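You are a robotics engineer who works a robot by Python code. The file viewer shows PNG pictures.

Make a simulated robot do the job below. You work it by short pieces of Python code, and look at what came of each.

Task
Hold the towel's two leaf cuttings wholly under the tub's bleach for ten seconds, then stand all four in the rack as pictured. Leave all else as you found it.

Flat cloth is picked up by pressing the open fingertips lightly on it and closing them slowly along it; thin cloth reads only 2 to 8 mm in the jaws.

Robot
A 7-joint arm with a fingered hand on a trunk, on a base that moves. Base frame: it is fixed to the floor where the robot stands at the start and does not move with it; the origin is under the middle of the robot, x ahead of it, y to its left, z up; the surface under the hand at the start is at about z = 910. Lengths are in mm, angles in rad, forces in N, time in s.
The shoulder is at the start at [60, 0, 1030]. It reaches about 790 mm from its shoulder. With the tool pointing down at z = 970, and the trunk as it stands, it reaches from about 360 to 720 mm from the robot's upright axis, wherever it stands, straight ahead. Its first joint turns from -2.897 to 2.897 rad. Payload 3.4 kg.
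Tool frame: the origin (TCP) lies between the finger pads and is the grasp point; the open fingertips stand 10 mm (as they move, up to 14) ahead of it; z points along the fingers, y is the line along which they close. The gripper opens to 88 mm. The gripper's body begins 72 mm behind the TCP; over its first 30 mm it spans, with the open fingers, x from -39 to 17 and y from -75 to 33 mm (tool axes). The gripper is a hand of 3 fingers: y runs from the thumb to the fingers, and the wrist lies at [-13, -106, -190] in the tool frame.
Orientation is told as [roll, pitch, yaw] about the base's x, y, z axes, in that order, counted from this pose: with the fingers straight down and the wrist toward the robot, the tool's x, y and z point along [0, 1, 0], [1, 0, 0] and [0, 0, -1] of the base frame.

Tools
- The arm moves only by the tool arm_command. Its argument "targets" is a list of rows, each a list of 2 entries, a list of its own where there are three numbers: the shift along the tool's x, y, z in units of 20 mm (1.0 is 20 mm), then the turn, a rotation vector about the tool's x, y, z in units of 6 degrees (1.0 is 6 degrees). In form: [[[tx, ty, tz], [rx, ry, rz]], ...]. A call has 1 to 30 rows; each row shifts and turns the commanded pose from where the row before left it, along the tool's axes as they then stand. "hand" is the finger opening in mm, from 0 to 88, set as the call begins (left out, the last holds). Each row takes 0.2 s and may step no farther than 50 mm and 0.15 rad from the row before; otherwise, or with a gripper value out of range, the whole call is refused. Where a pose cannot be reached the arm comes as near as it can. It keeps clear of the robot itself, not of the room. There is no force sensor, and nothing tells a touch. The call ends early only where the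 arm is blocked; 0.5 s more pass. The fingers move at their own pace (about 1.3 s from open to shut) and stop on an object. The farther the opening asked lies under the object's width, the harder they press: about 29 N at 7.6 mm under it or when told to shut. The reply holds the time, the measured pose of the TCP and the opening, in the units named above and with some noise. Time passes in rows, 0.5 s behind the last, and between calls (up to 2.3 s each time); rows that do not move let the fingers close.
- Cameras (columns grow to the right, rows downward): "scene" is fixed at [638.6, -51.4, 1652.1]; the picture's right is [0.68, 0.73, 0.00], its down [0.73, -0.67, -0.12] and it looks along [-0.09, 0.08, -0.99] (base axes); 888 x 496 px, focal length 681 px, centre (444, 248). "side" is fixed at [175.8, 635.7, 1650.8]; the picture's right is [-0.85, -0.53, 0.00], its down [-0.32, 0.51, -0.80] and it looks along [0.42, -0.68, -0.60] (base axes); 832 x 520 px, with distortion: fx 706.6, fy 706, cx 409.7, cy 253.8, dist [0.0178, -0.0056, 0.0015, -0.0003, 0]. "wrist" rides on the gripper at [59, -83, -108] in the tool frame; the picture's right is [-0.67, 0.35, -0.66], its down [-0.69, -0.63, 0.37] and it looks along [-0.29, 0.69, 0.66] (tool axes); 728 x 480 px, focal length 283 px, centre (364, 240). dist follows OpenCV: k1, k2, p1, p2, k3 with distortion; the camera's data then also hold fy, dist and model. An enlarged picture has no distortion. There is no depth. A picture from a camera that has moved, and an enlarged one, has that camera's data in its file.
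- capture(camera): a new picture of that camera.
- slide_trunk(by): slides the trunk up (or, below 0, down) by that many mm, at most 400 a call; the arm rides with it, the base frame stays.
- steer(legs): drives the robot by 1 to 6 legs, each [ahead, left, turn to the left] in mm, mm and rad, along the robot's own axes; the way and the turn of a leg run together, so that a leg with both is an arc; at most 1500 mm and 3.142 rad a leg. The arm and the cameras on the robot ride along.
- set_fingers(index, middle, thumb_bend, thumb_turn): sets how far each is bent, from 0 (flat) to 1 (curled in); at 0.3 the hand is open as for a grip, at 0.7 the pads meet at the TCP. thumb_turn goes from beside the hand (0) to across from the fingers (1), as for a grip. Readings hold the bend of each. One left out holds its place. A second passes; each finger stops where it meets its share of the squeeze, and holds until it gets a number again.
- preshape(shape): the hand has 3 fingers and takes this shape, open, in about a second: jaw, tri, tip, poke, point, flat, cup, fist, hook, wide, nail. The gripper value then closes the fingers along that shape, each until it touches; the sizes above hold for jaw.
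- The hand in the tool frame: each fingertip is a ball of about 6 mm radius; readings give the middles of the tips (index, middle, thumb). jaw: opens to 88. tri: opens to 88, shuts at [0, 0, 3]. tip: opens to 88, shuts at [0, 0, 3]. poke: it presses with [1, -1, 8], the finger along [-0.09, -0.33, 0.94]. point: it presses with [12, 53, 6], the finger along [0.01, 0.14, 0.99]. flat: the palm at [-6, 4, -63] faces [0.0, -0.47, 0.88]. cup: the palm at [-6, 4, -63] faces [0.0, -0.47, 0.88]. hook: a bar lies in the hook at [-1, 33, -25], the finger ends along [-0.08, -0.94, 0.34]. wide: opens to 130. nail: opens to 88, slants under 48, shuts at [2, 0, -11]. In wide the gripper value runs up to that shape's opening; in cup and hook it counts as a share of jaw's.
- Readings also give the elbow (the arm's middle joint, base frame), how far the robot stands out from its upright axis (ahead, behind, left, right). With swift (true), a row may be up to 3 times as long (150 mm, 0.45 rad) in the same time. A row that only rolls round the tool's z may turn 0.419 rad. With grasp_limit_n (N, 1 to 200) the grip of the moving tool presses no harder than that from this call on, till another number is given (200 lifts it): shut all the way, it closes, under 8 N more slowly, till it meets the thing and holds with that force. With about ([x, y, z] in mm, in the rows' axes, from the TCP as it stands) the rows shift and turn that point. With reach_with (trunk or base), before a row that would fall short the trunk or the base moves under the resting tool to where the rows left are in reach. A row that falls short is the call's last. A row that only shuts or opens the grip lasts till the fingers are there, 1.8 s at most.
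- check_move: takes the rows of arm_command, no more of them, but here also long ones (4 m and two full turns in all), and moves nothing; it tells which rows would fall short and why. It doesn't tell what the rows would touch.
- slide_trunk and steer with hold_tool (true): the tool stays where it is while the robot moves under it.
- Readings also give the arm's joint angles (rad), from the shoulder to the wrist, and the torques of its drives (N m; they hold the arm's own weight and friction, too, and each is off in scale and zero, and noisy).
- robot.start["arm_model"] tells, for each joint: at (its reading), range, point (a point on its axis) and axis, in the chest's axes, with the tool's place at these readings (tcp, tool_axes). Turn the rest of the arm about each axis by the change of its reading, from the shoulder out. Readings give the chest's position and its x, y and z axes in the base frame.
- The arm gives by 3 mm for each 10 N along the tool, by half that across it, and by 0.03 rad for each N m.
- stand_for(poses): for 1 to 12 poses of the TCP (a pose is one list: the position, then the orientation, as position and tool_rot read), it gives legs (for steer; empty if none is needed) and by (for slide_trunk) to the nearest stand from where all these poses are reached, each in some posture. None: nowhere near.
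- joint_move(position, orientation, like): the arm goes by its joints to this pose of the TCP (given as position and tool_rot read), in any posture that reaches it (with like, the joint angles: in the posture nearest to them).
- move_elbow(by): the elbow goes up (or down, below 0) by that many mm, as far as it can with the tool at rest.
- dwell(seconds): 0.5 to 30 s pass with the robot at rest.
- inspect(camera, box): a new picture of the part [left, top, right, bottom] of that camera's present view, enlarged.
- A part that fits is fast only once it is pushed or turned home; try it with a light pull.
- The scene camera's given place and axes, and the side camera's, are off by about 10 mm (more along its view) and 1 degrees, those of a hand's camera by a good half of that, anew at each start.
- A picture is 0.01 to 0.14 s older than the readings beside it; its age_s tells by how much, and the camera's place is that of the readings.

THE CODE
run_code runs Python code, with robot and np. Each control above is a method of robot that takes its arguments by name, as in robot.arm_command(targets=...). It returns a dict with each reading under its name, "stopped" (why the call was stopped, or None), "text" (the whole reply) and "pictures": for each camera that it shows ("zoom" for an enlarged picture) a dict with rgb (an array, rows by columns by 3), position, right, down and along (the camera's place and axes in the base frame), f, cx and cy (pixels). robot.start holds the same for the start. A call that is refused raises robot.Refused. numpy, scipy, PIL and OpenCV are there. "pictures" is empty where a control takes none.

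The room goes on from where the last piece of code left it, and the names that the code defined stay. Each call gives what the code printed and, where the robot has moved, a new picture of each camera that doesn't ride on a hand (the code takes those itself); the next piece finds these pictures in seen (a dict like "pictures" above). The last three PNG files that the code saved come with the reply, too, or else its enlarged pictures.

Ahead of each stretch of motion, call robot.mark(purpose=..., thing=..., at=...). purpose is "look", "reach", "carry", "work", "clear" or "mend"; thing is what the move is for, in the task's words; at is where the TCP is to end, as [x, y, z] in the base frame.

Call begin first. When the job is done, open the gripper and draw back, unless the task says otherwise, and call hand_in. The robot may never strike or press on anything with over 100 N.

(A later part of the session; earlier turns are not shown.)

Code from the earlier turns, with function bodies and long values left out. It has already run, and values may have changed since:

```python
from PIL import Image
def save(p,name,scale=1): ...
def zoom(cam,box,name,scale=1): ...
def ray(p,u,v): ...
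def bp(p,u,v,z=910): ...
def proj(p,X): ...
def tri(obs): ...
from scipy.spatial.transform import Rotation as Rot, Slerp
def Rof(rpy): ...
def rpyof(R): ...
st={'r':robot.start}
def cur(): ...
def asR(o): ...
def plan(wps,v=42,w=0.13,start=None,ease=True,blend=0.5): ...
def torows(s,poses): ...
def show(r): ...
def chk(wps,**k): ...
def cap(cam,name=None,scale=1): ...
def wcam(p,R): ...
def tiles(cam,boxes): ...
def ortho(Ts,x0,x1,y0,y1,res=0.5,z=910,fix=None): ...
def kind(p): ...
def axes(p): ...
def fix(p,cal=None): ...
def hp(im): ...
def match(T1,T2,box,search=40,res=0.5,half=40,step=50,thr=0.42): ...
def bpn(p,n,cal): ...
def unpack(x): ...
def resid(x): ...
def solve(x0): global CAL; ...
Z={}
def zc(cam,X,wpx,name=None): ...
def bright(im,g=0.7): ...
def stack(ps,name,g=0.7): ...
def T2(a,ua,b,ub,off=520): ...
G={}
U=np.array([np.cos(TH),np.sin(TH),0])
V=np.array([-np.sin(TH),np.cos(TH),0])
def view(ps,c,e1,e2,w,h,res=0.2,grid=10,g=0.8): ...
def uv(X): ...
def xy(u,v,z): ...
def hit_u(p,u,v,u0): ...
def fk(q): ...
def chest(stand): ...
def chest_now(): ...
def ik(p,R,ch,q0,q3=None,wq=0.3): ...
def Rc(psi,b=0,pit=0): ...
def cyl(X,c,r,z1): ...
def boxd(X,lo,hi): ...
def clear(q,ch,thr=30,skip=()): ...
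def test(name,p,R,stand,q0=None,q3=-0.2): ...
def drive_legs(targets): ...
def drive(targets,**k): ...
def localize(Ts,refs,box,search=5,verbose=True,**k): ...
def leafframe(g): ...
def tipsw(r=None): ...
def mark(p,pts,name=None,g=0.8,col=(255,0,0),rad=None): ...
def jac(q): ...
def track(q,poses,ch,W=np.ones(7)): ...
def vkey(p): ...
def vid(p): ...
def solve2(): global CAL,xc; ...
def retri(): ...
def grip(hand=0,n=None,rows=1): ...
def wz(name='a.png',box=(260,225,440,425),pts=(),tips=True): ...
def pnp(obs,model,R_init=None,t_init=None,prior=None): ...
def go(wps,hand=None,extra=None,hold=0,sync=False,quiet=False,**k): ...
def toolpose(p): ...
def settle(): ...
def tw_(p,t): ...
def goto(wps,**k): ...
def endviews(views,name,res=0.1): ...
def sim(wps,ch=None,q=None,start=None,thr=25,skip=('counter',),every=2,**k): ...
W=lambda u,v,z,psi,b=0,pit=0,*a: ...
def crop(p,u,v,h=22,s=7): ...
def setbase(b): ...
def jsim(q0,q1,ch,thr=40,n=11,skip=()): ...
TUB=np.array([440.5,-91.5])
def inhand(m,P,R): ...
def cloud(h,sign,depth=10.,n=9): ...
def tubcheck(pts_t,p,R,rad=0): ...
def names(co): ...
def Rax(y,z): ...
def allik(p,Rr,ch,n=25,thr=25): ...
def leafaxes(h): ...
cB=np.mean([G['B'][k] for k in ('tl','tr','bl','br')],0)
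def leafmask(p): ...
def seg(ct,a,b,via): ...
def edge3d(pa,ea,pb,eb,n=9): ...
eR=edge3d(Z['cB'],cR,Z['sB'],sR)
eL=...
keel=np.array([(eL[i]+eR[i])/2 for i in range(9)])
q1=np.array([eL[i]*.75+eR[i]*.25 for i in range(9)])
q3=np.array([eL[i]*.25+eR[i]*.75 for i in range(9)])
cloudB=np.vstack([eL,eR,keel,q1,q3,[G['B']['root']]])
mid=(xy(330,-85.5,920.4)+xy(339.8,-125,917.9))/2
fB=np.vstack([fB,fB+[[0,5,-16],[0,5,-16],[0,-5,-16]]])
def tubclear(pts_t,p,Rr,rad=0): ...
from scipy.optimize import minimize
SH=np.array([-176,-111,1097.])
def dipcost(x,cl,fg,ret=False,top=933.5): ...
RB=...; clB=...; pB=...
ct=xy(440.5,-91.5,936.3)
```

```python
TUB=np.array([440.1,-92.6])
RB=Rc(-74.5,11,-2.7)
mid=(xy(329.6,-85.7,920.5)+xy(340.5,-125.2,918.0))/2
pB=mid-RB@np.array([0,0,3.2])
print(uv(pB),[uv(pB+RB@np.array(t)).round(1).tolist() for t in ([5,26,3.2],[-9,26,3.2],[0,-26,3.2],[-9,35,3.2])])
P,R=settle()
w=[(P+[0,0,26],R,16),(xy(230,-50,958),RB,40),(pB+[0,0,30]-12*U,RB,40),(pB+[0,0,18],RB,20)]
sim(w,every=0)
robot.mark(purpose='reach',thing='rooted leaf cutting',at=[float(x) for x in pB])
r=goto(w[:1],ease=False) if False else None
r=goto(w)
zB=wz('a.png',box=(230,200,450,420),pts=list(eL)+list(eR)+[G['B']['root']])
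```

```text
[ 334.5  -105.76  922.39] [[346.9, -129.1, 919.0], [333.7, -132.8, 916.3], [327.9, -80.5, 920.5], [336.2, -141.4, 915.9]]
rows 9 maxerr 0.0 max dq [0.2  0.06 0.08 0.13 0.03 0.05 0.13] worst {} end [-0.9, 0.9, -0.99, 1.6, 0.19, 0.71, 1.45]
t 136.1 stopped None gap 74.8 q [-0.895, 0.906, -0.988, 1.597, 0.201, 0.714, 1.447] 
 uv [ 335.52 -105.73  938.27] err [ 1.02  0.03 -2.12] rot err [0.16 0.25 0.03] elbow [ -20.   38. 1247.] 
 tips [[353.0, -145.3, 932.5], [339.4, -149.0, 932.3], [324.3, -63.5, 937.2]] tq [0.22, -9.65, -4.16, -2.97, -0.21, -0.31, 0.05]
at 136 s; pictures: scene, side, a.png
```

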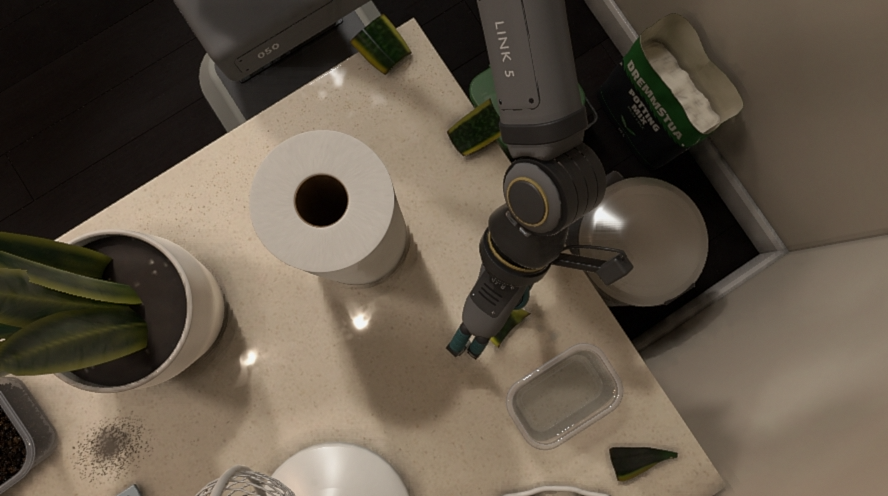

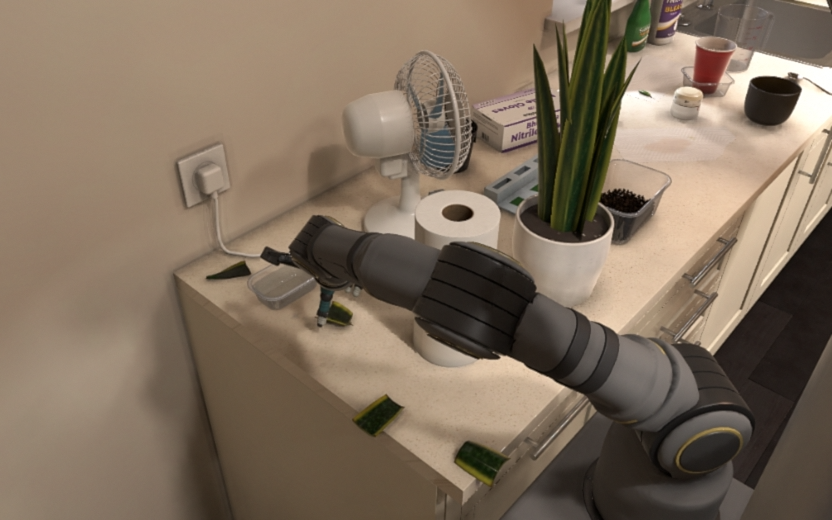

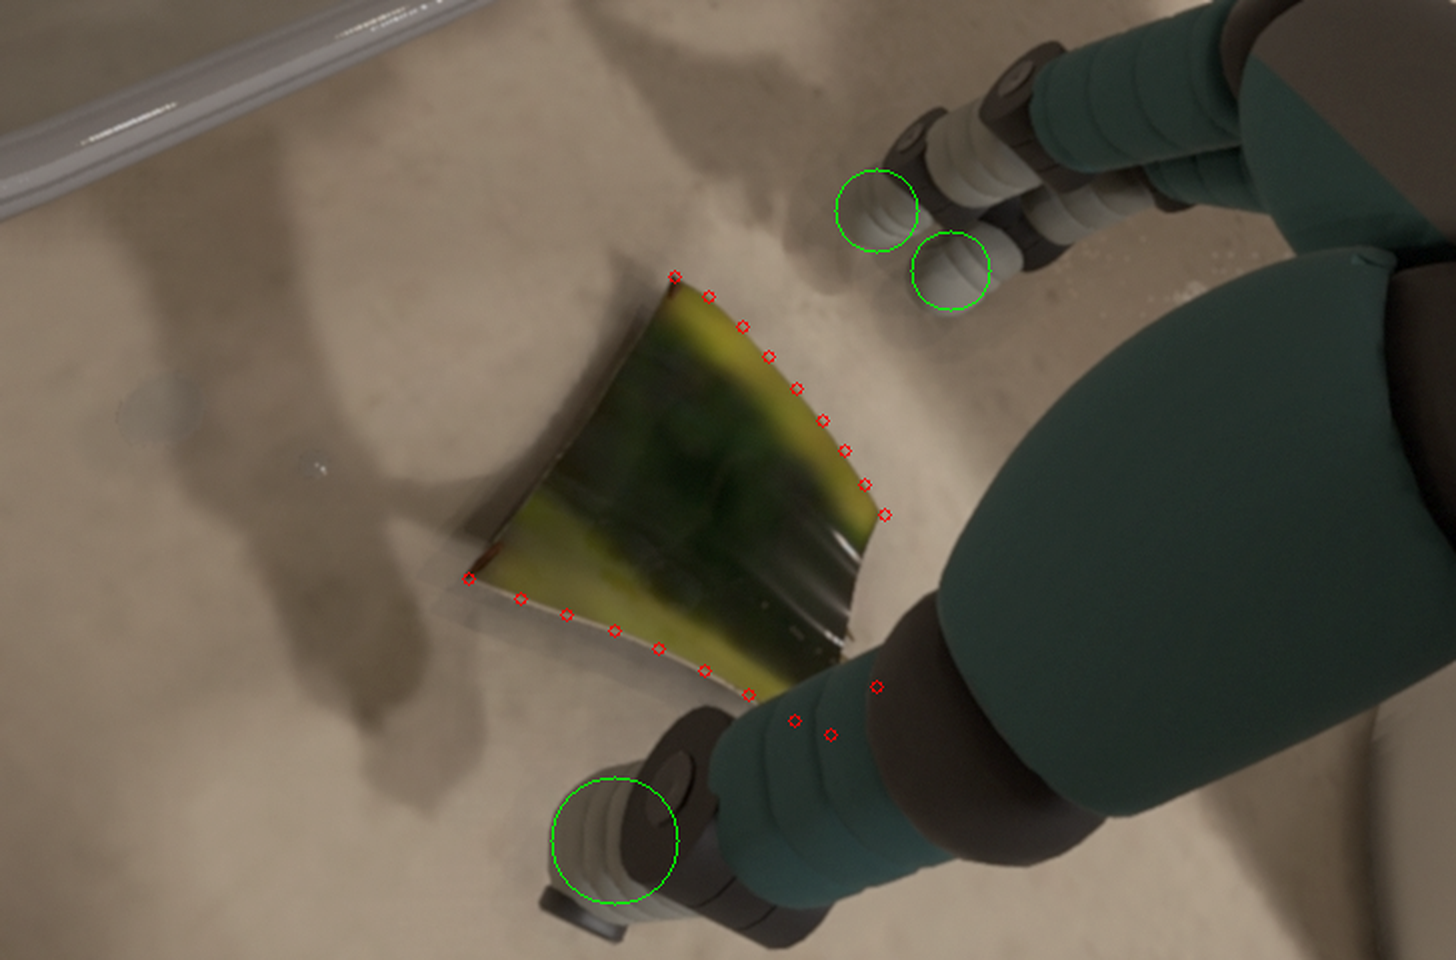

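```python
r=goto([(pB+[0,0,.3],RB,8)],hand=54)
print(r['fingertips'])
zB=wz('a.png',box=(230,200,450,420),pts=list(eL)+list(eR)+[G['B']['root']])
```

```text
t 137.2 stopped None gap 55.1 q [-0.899, 0.937, -0.977, 1.611, 0.209, 0.675, 1.466] 
 uv [ 334.22 -105.1   923.41] err [-0.28  0.66  0.72] rot err [-0.26 -0.06 -0.06] elbow [ -17.   45. 1240.] 
 tips [[349.2, -135.4, 919.5], [336.1, -141.0, 917.7], [325.8, -75.0, 922.0]] tq [-0.26, -9.94, -4.08, -2.73, -0.16, -0.09, 0.01]
[[5.5, 33.4, 3.6], [-8.7, 35.2, 2.6], [-0.3, -31.2, 2.7]]
at 137 s; pictures: scene, side, a.png
```

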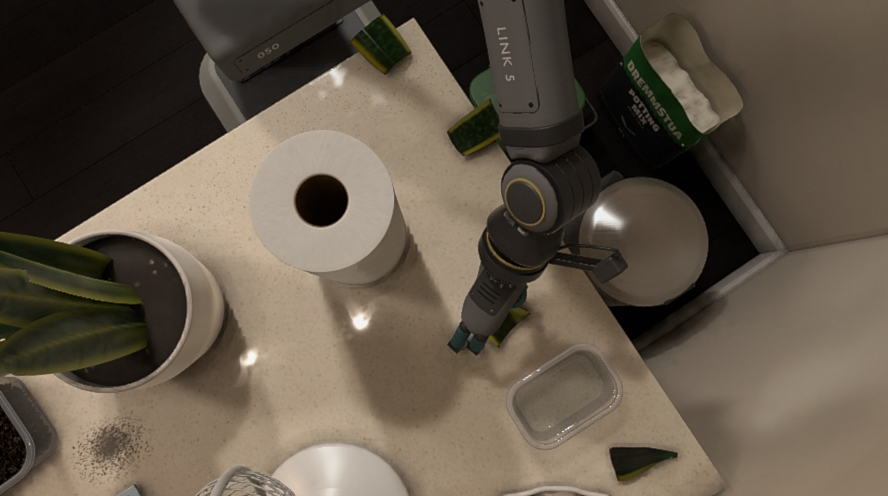

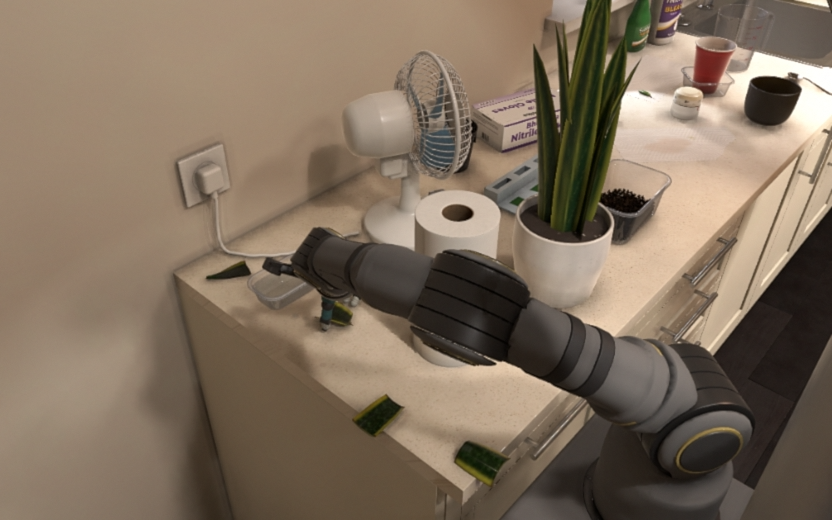

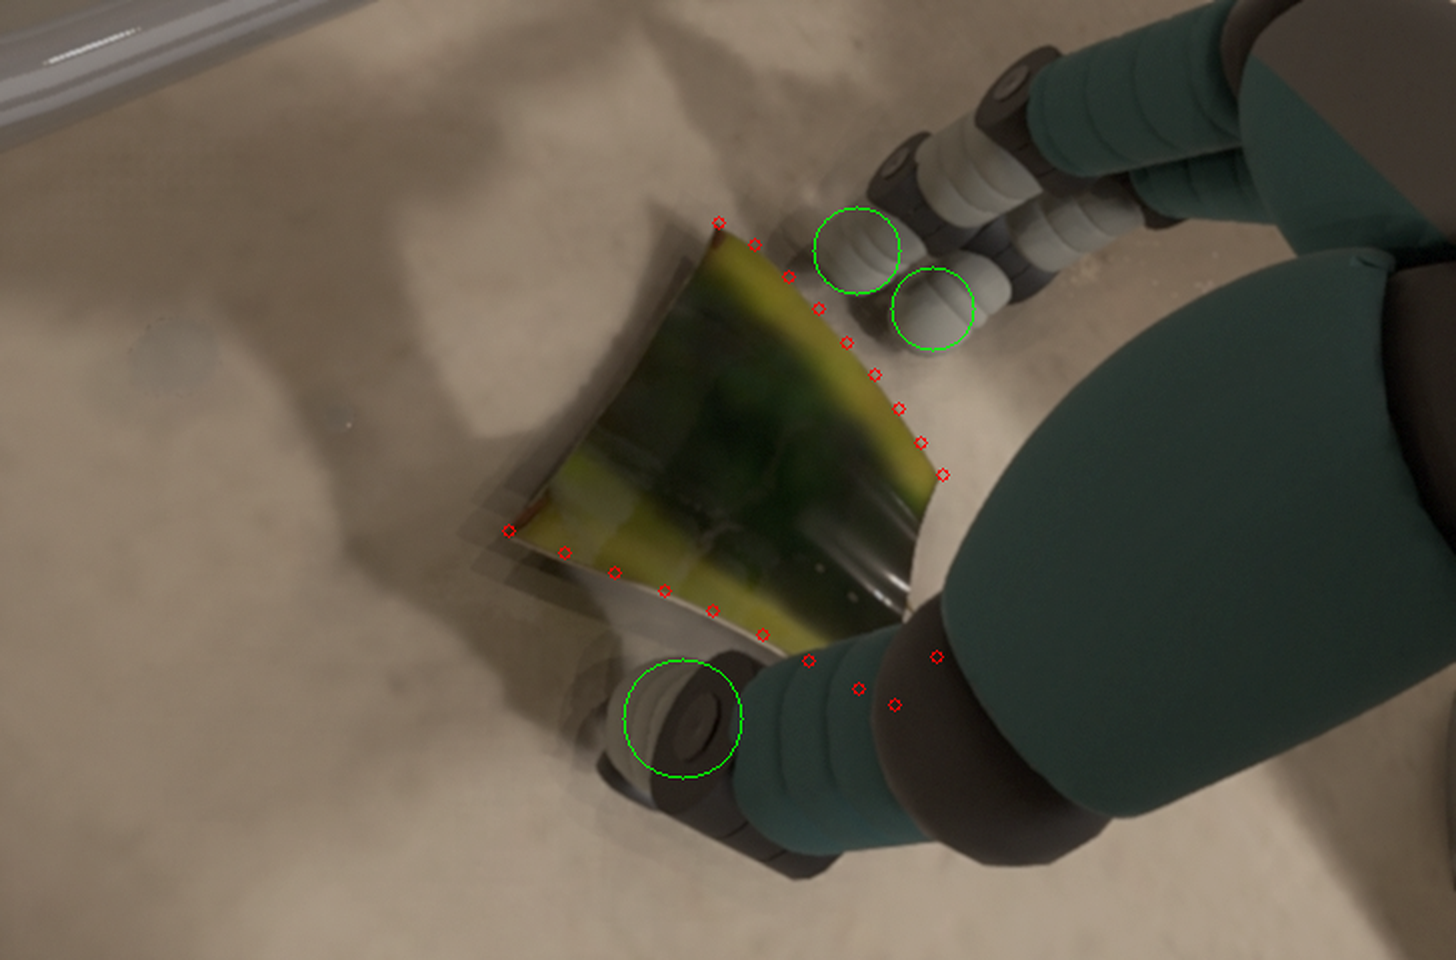

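```python
P,R=settle()
r=goto([(P+[0,0,-1.4],R,8)],hand=0,extra={'grasp_limit_n':5},hold=8)
print(r['fingertips'],r['bend'])
zB=wz('a.png',box=(230,200,450,420),pts=list(eL)+list(eR)+[G['B']['root']])
```

```text
t 140.0 stopped None gap 34.4 q [-0.897, 0.939, -0.976, 1.611, 0.209, 0.674, 1.466] 
 uv [ 333.65 -105.41  923.04] err [-0.57 -0.3   1.04] rot err [-0.09  0.01  0.01] elbow [ -16.   40. 1239.] 
 tips [[345.4, -127.0, 919.9], [330.9, -126.2, 917.2], [327.0, -80.0, 920.9]] tq [-0.14, -9.46, -3.44, -2.58, -0.05, -0.07, -0.02]
[[4.8, 24.1, 3.2], [-9.2, 19.5, 3.4], [0.0, -26.1, 3.2]] [0.54, 0.57, 0.53, 1.0]
at 140 s; pictures: scene, side, a.png
```

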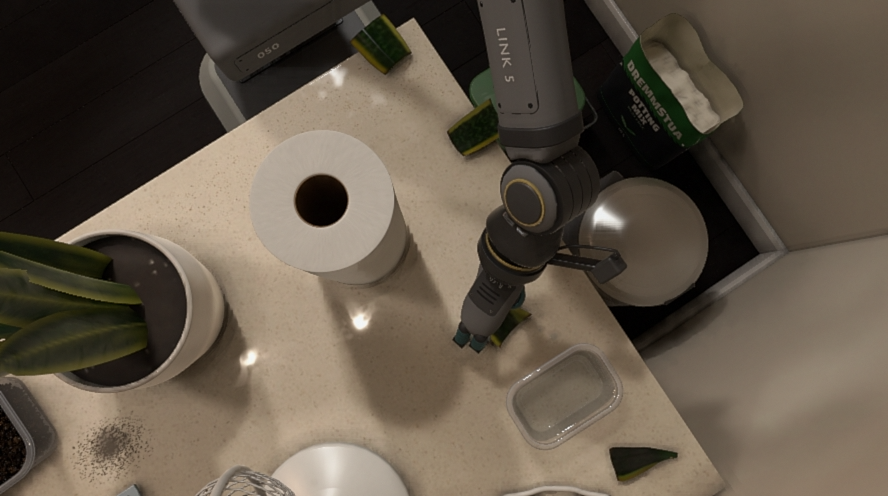

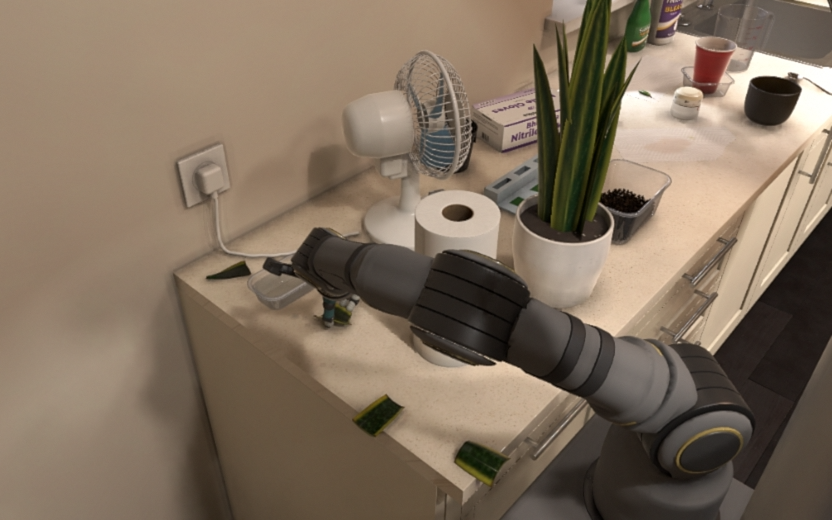

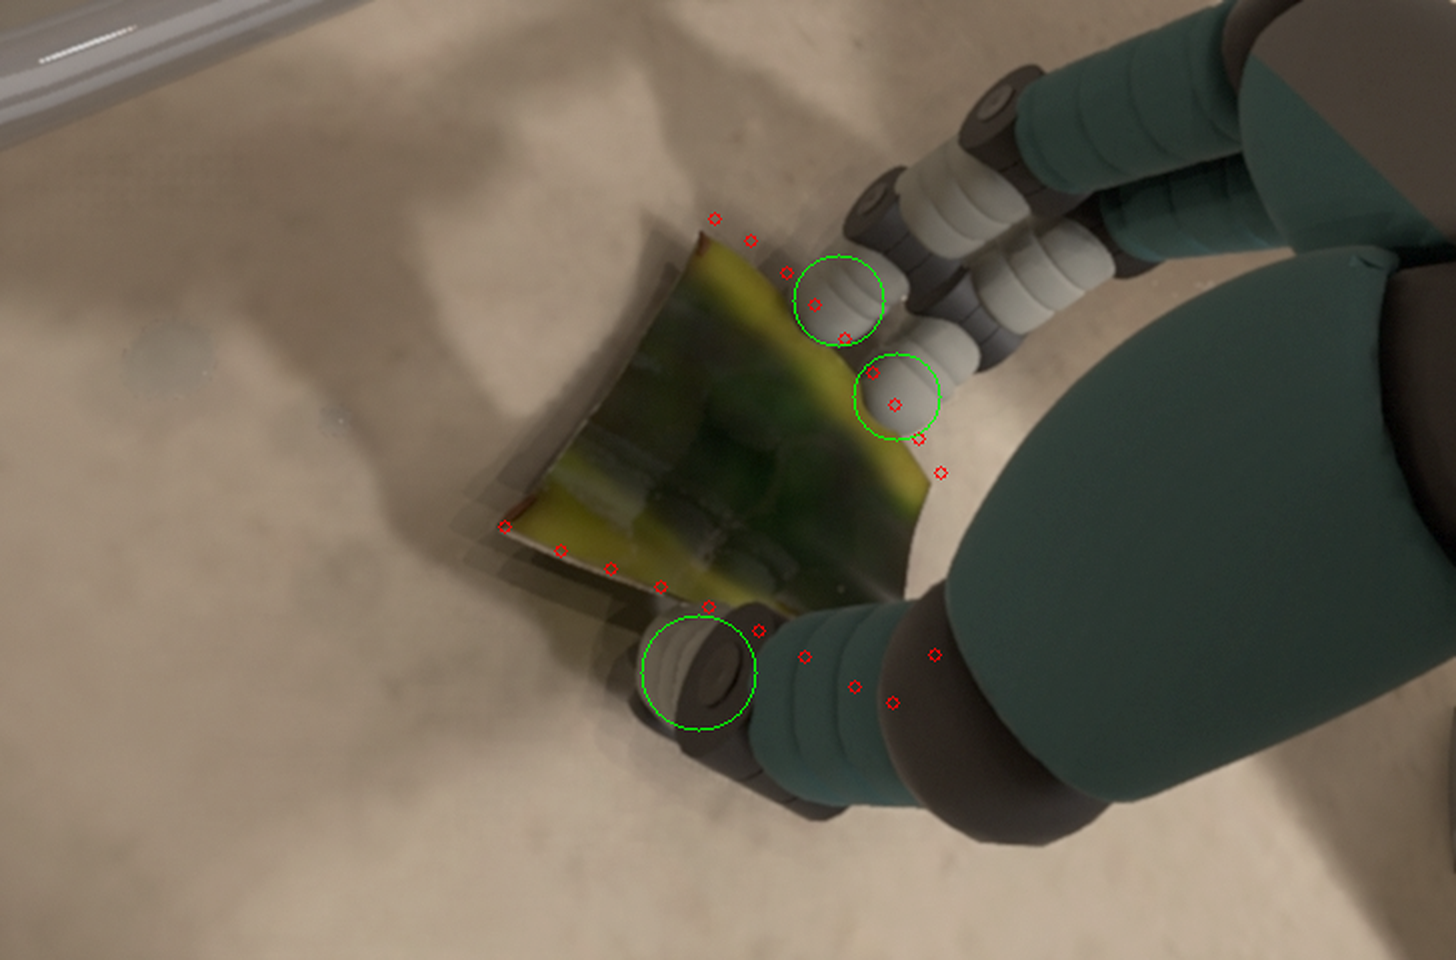

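```python
zB0=zB
z2=wz('a.png',box=(335,240,425,310),pts=[],tips=False)
stack([zc('side',cB,70,'sB2'),zc('scene',cB,130,'cB2')],'b.png')
```

```text
at 140 s; pictures: a.png, b.png
```

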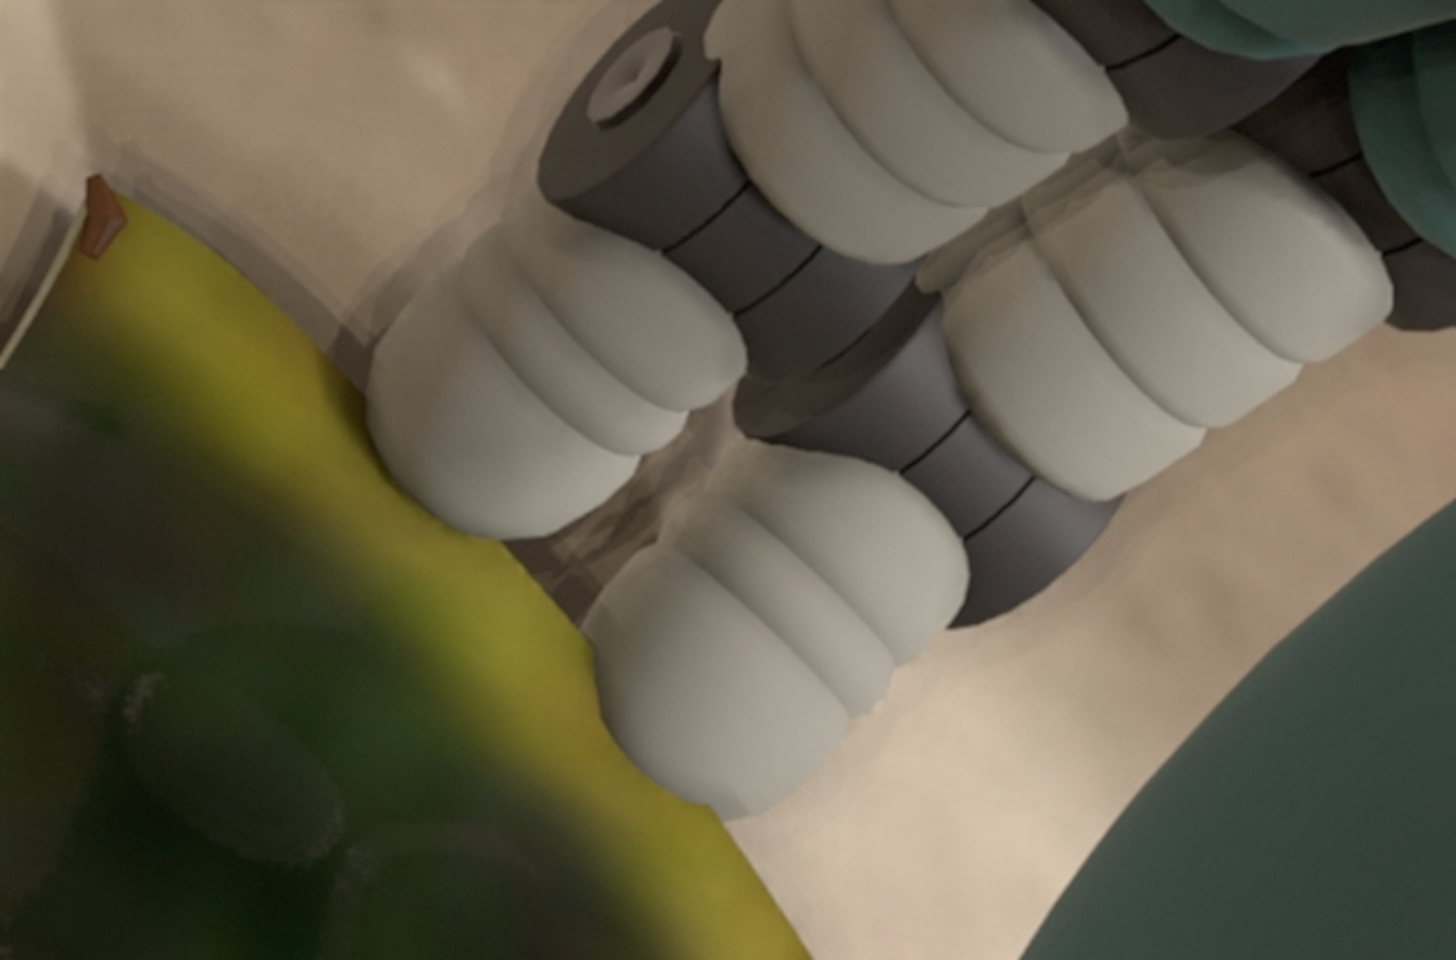

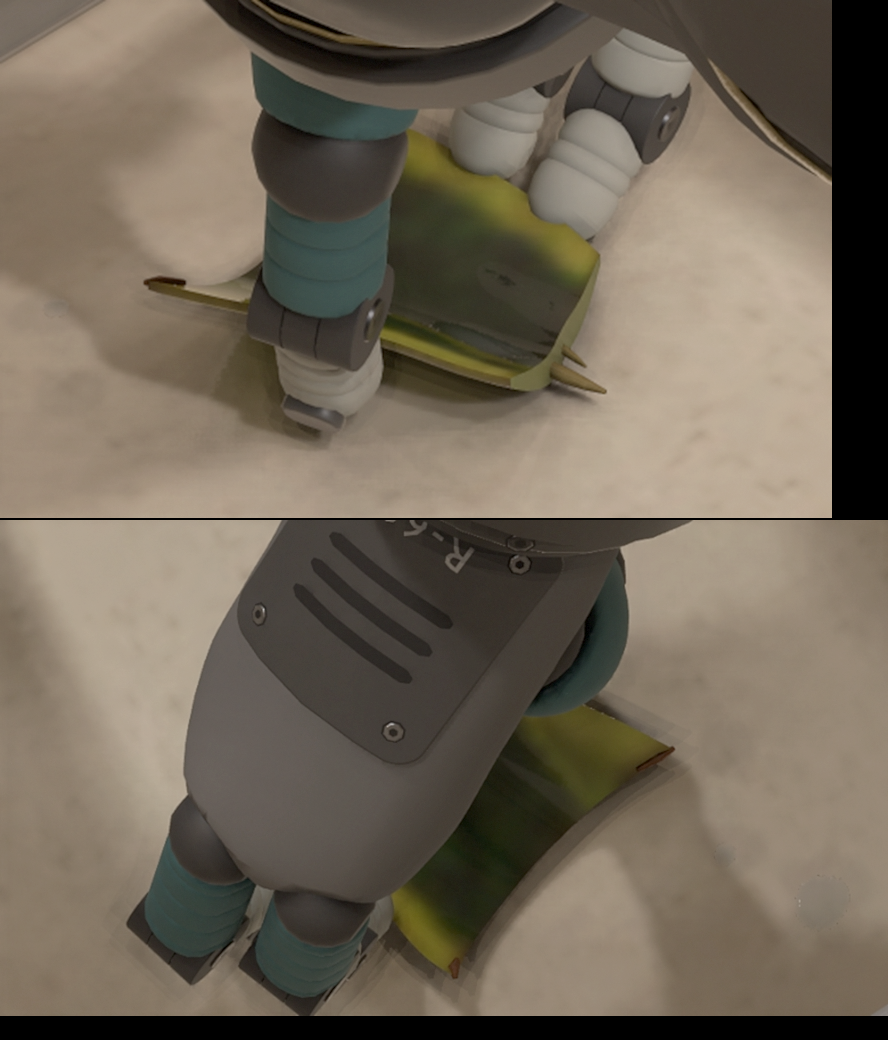

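```python
mB=dict(G['B'])
for i in range(9): mB['L%d'%i]=eL[i];mB['R%d'%i]=eR[i]
for i,x in enumerate(np.vstack([keel,q1,q3])): mB['k%d'%i]=x
obs=[(Z['sB2'],'tl',145,283),(Z['sB2'],'br',599,256),(Z['sB2'],'bl',511,378),(Z['sB2'],'root',606,392),(Z['cB2'],'tl',674,229),(Z['cB2'],'tr',455,457),(zB0,'tr',351.5,116),(zB0,'tl',250,265),(zB0,'br',465,242)]
m=pnp(obs,mB);P,R=settle();hB=inhand(m,P,R)
for k in ('tl','tr','bl','br','root'): print(k,uv(m[k]),hB[k])
print([hB['R%d'%i].round(1).tolist() for i in range(9)]);print([hB['L%d'%i].round(1).tolist() for i in range(9)]);print(st['r']['fingertips'])
```

```text
pnp res mm [-0.16, 0.23, 0.07, 0.23, -0.13, -0.16, -0.11, 0.12, -0.05, -0.85, -0.45, -0.43, -0.18, -0.32, -0.09, -0.72, 0.01, -0.46] x [0.54, 1.42, 1.02, 2.28, 0.99, -0.14]
tl [351.92 -71.58 926.72] [ 26.87 -27.62   2.61]
tr [ 363.69 -119.92  916.81] [23.4  22.45 10.  ]
bl [308.24 -94.29 922.63] [-21.19 -17.65  -2.99]
br [ 320.37 -121.55  917.48] [-17.87  12.08   1.7 ]
root [ 304.51 -106.96  913.51] [-29.79  -6.14   4.17]
[[-17.6, 12.0, 0.8], [-13.5, 14.3, 2.1], [-8.8, 16.4, 3.2], [-4.0, 18.2, 4.1], [1.2, 19.8, 5.4], [6.7, 21.2, 6.4], [12.1, 22.5, 7.6], [18.1, 23.1, 8.9], [23.4, 22.5, 10.1]]
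[[-20.9, -17.6, -2.5], [-15.2, -19.2, -2.7], [-8.6, -19.7, -1.6], [-2.3, -20.5, -0.8], [3.9, -21.6, 0.2], [9.7, -23.0, 0.9], [15.4, -24.7, 1.3], [21.0, -26.2, 1.9], [26.9, -27.5, 2.8]]
[[4.8, 24.1, 3.2], [-9.2, 19.5, 3.4], [0.0, -26.1, 3.2]]
at 140 s; pictures: none, as the robot has not moved
```

```python
robot.mark(purpose='carry',thing='rooted leaf cutting',at=[float(x) for x in xy(442,-92,934)])
r=goto([(P+[0,0,13],R,8)],extra={'grasp_limit_n':4},hold=2)
print(r['fingertips'],r['bend'])
P,R=settle()
zB0=wz('a.png',box=(230,200,450,420),pts=[P+R@hB[k] for k in hB if k[0] in 'LR'])
stack([zc('side',P,70,'sB2'),zc('scene',P,130,'cB2')],'b.png')
```

```text
t 141.6 stopped None gap 11.1 q [-0.904, 0.916, -0.988, 1.607, 0.201, 0.696, 1.459] 
 uv [ 334.35 -104.33  934.21] err [ 0.7   1.07 -1.83] rot err [ 0.2  -0.09 -0.  ] elbow [ -18.   42. 1247.] 
 tips [[343.3, -114.9, 931.1], [328.2, -114.5, 929.8], [331.4, -91.2, 932.9]] tq [0.06, -10.02, -4.37, -3.23, -0.27, -0.23, -0.02]
[[5.1, 12.7, 3.6], [-9.3, 8.3, 2.3], [0.4, -13.4, 2.0]] [0.65, 0.68, 0.63, 1.0]
at 142 s; pictures: scene, side, a.png, b.png
```

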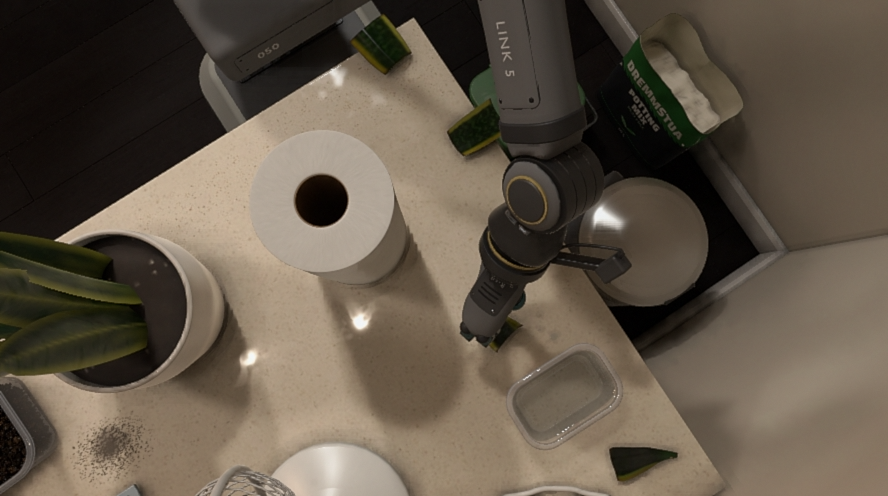

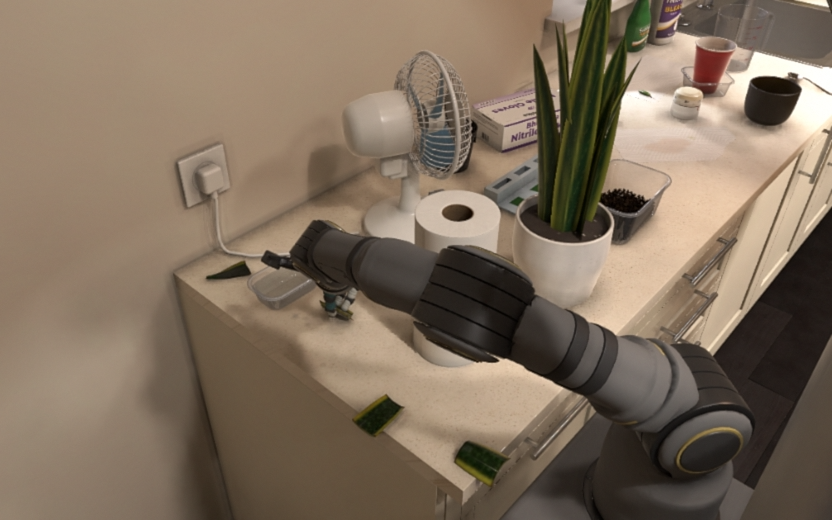

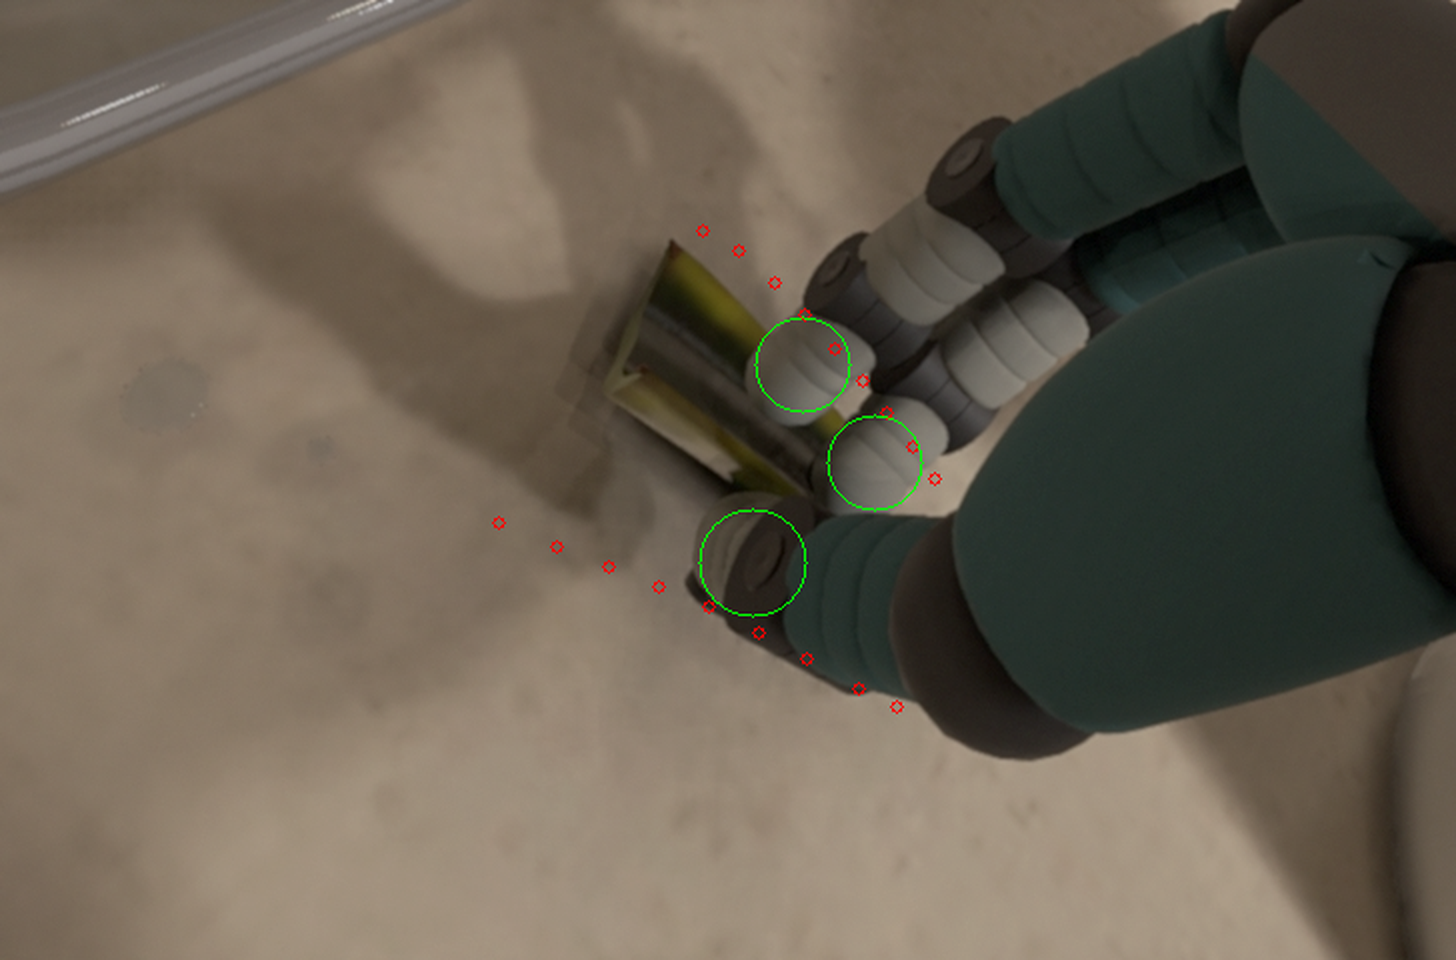

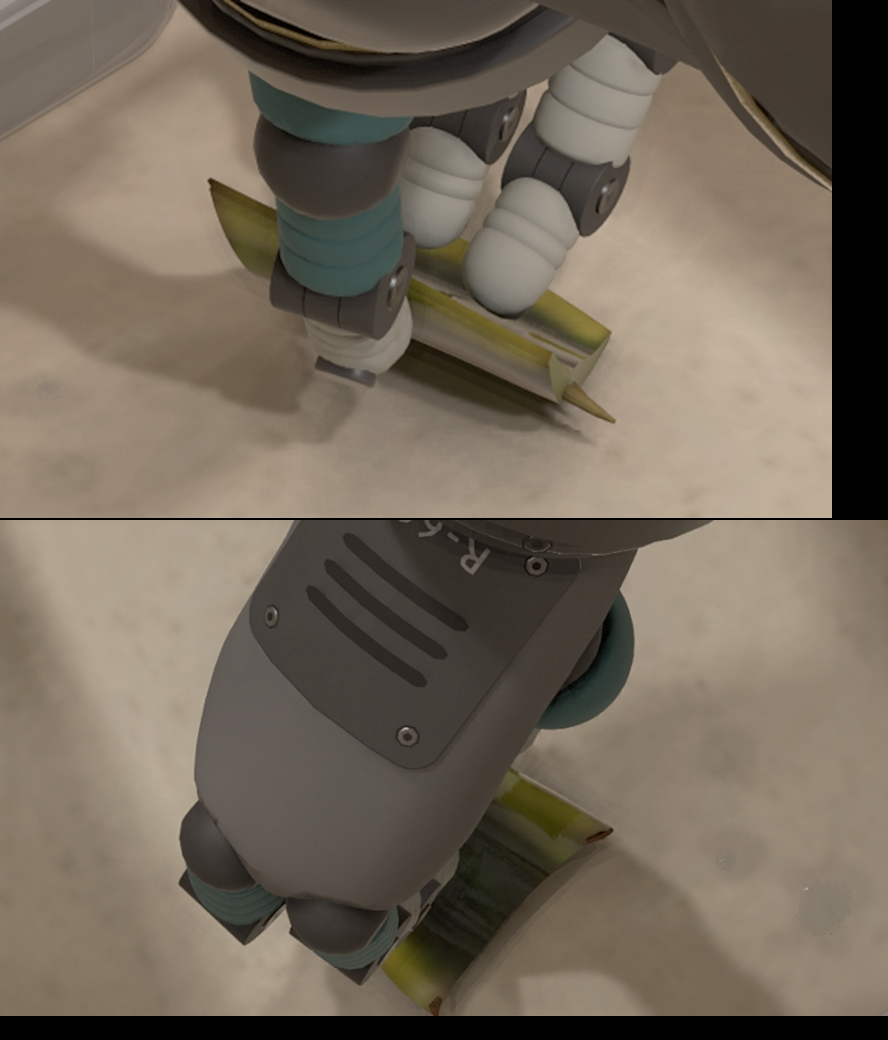

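```python
P,R=settle()
zB0=wz('a.png',box=(260,220,430,380),pts=[],tips=False)
stack([zc('side',P,70,'sB2'),zc('scene',P,130,'cB2')],'b.png')
print(uv(P))
```

```text
[ 334.35 -104.33  934.21]
at 142 s; pictures: a.png, b.png
```

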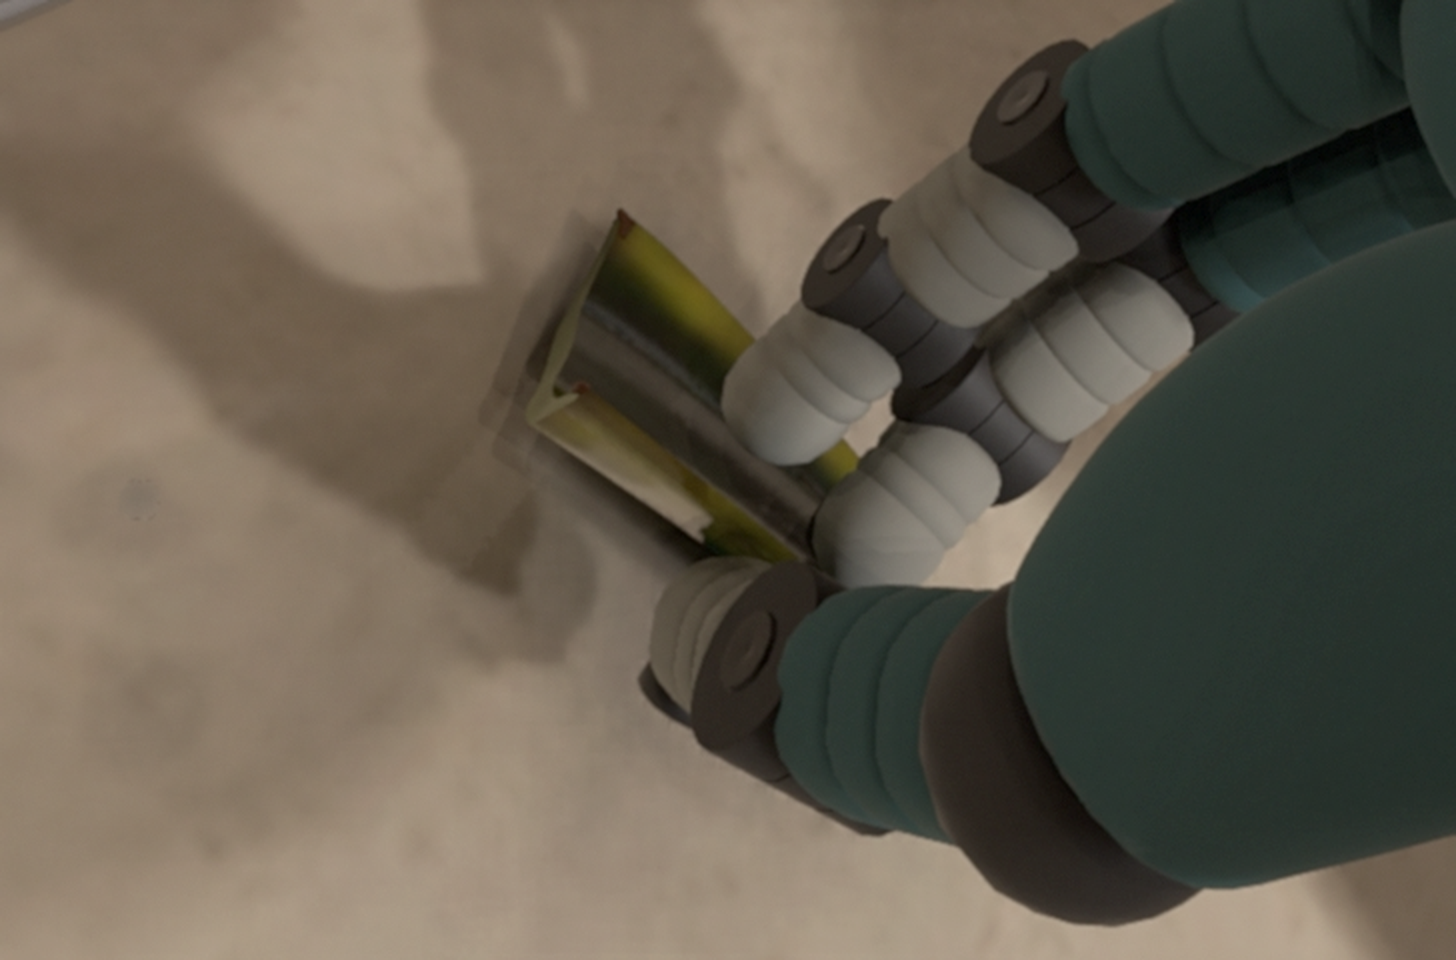

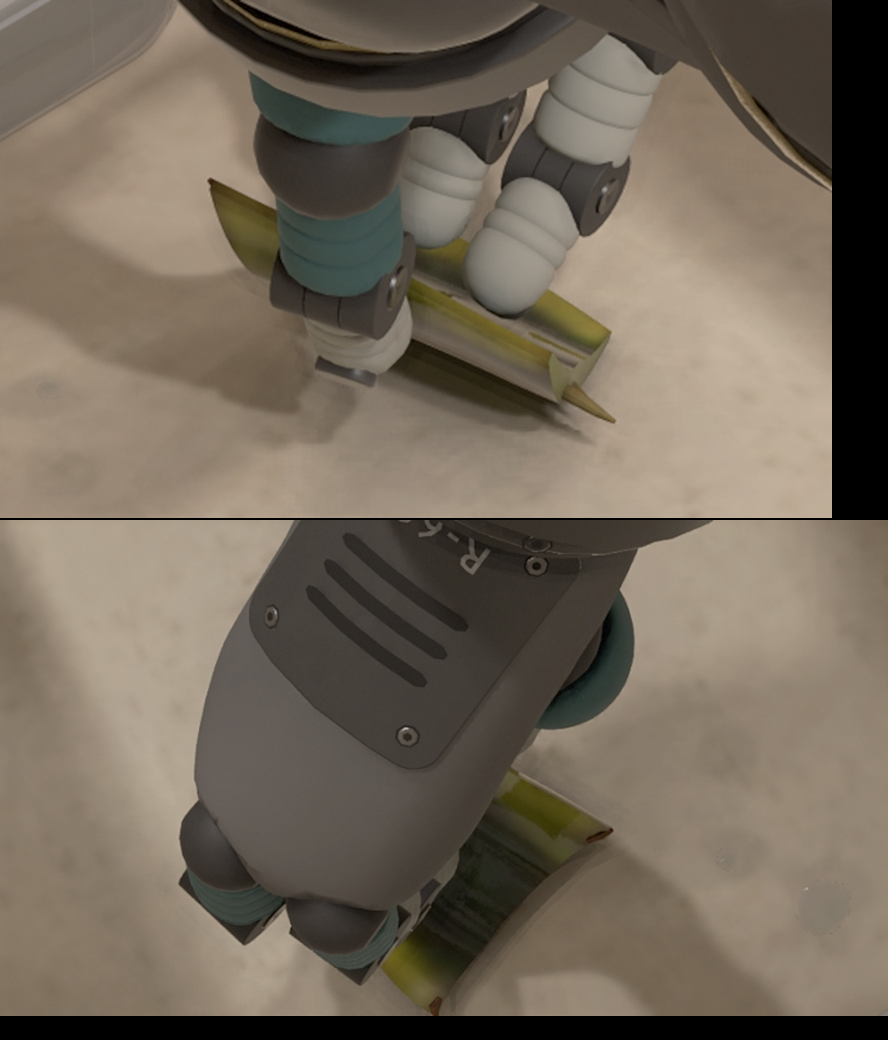

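```python
obs=[(Z['sB2'],'tl',211,181),(Z['sB2'],'br',610,332),(Z['sB2'],'bl',553,352),(Z['sB2'],'root',615,421),(Z['cB2'],'tl',613,312),(Z['cB2'],'tr',437,497),(zB0,'tr',311,105),(zB0,'tl',292.5,194)]
dB=np.array(leafframe(G['B'])[1])
m=pnp(obs,mB,R_init=Rot.from_rotvec(-dB*0.5).as_matrix());hB=inhand(m,P,R)
for k in ('tl','tr','bl','br','root'): print(k,uv(m[k]),hB[k])
print([hB['R%d'%i].round(1).tolist() for i in range(9)]);print([hB['L%d'%i].round(1).tolist() for i in range(9)]);print(st['r']['fingertips'])
```

```text
pnp res mm [-0.09, -0.12, -0.1, 0.13, 0.08, -0.2, -0.06, 0.04, -0.36, -0.58, -0.32, -0.13, -0.19, -0.24, -0.4, -0.28] x [2.17, -9.55, 5.19, 3.01, -3.09, -0.28]
tl [355.28 -88.93 945.29] [25.95 -9.52 -5.77]
tr [ 367.38 -125.51  912.29] [21.45 30.37 25.24]
bl [ 311.76 -107.06  930.51] [-22.79  -3.43  -0.56]
br [ 324.08 -127.83  912.25] [-20.1   20.7   17.53]
root [ 308.05 -113.45  916.26] [-30.72   2.31  12.16]
[[-20.0, 21.1, 16.7], [-15.8, 22.9, 18.5], [-11.1, 24.8, 19.9], [-6.3, 26.5, 21.1], [-1.1, 27.8, 22.4], [4.5, 29.1, 23.3], [9.9, 30.3, 24.4], [16.0, 30.9, 25.2], [21.5, 30.4, 25.4]]
[[-22.5, -3.6, -0.2], [-16.8, -4.2, -1.7], [-10.0, -4.5, -1.7], [-3.7, -4.9, -2.1], [2.7, -5.6, -2.5], [8.5, -6.5, -3.1], [14.3, -7.6, -4.2], [20.0, -8.6, -5.0], [26.0, -9.5, -5.6]]
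[[5.1, 12.7, 3.6], [-9.3, 8.3, 2.3], [0.4, -13.4, 2.0]]
at 142 s; pictures: none, as the robot has not moved
```

```python
robot.mark(purpose='mend',thing='rooted leaf cutting',at=[float(x) for x in P+[0,0,20]])
r=grip(0,8,4)
P,R=settle()
zB0=wz('a.png',box=(260,220,430,380),pts=[],tips=False)
stack([zc('side',P,70,'sB2'),zc('scene',P,130,'cB2')],'b.png')
```

```text
t 142.8 pos [699.5, -0.0, 935.5] rot [0.192, 0.04, -1.474] gap 1.4 stopped None 
 q [-0.906, 0.915, -0.991, 1.607, 0.199, 0.698, 1.459] elbow [379.0, 207.5, 1246.6] base [137.3, 96.2, -0.184] trunk [-572.0, 18.0]
[[4.9, 3.3, 2.5], [-9.4, 4.1, 3.8], [0.2, -8.7, 1.2]] [0.71, 0.7, 0.68, 1.0] [array([ 340.34, -106.82,  933.85]), array([ 327.25, -111.2 ,  929.82]), array([332.39, -96.62, 934.71])]
at 143 s; pictures: scene, side, a.png, b.png
```

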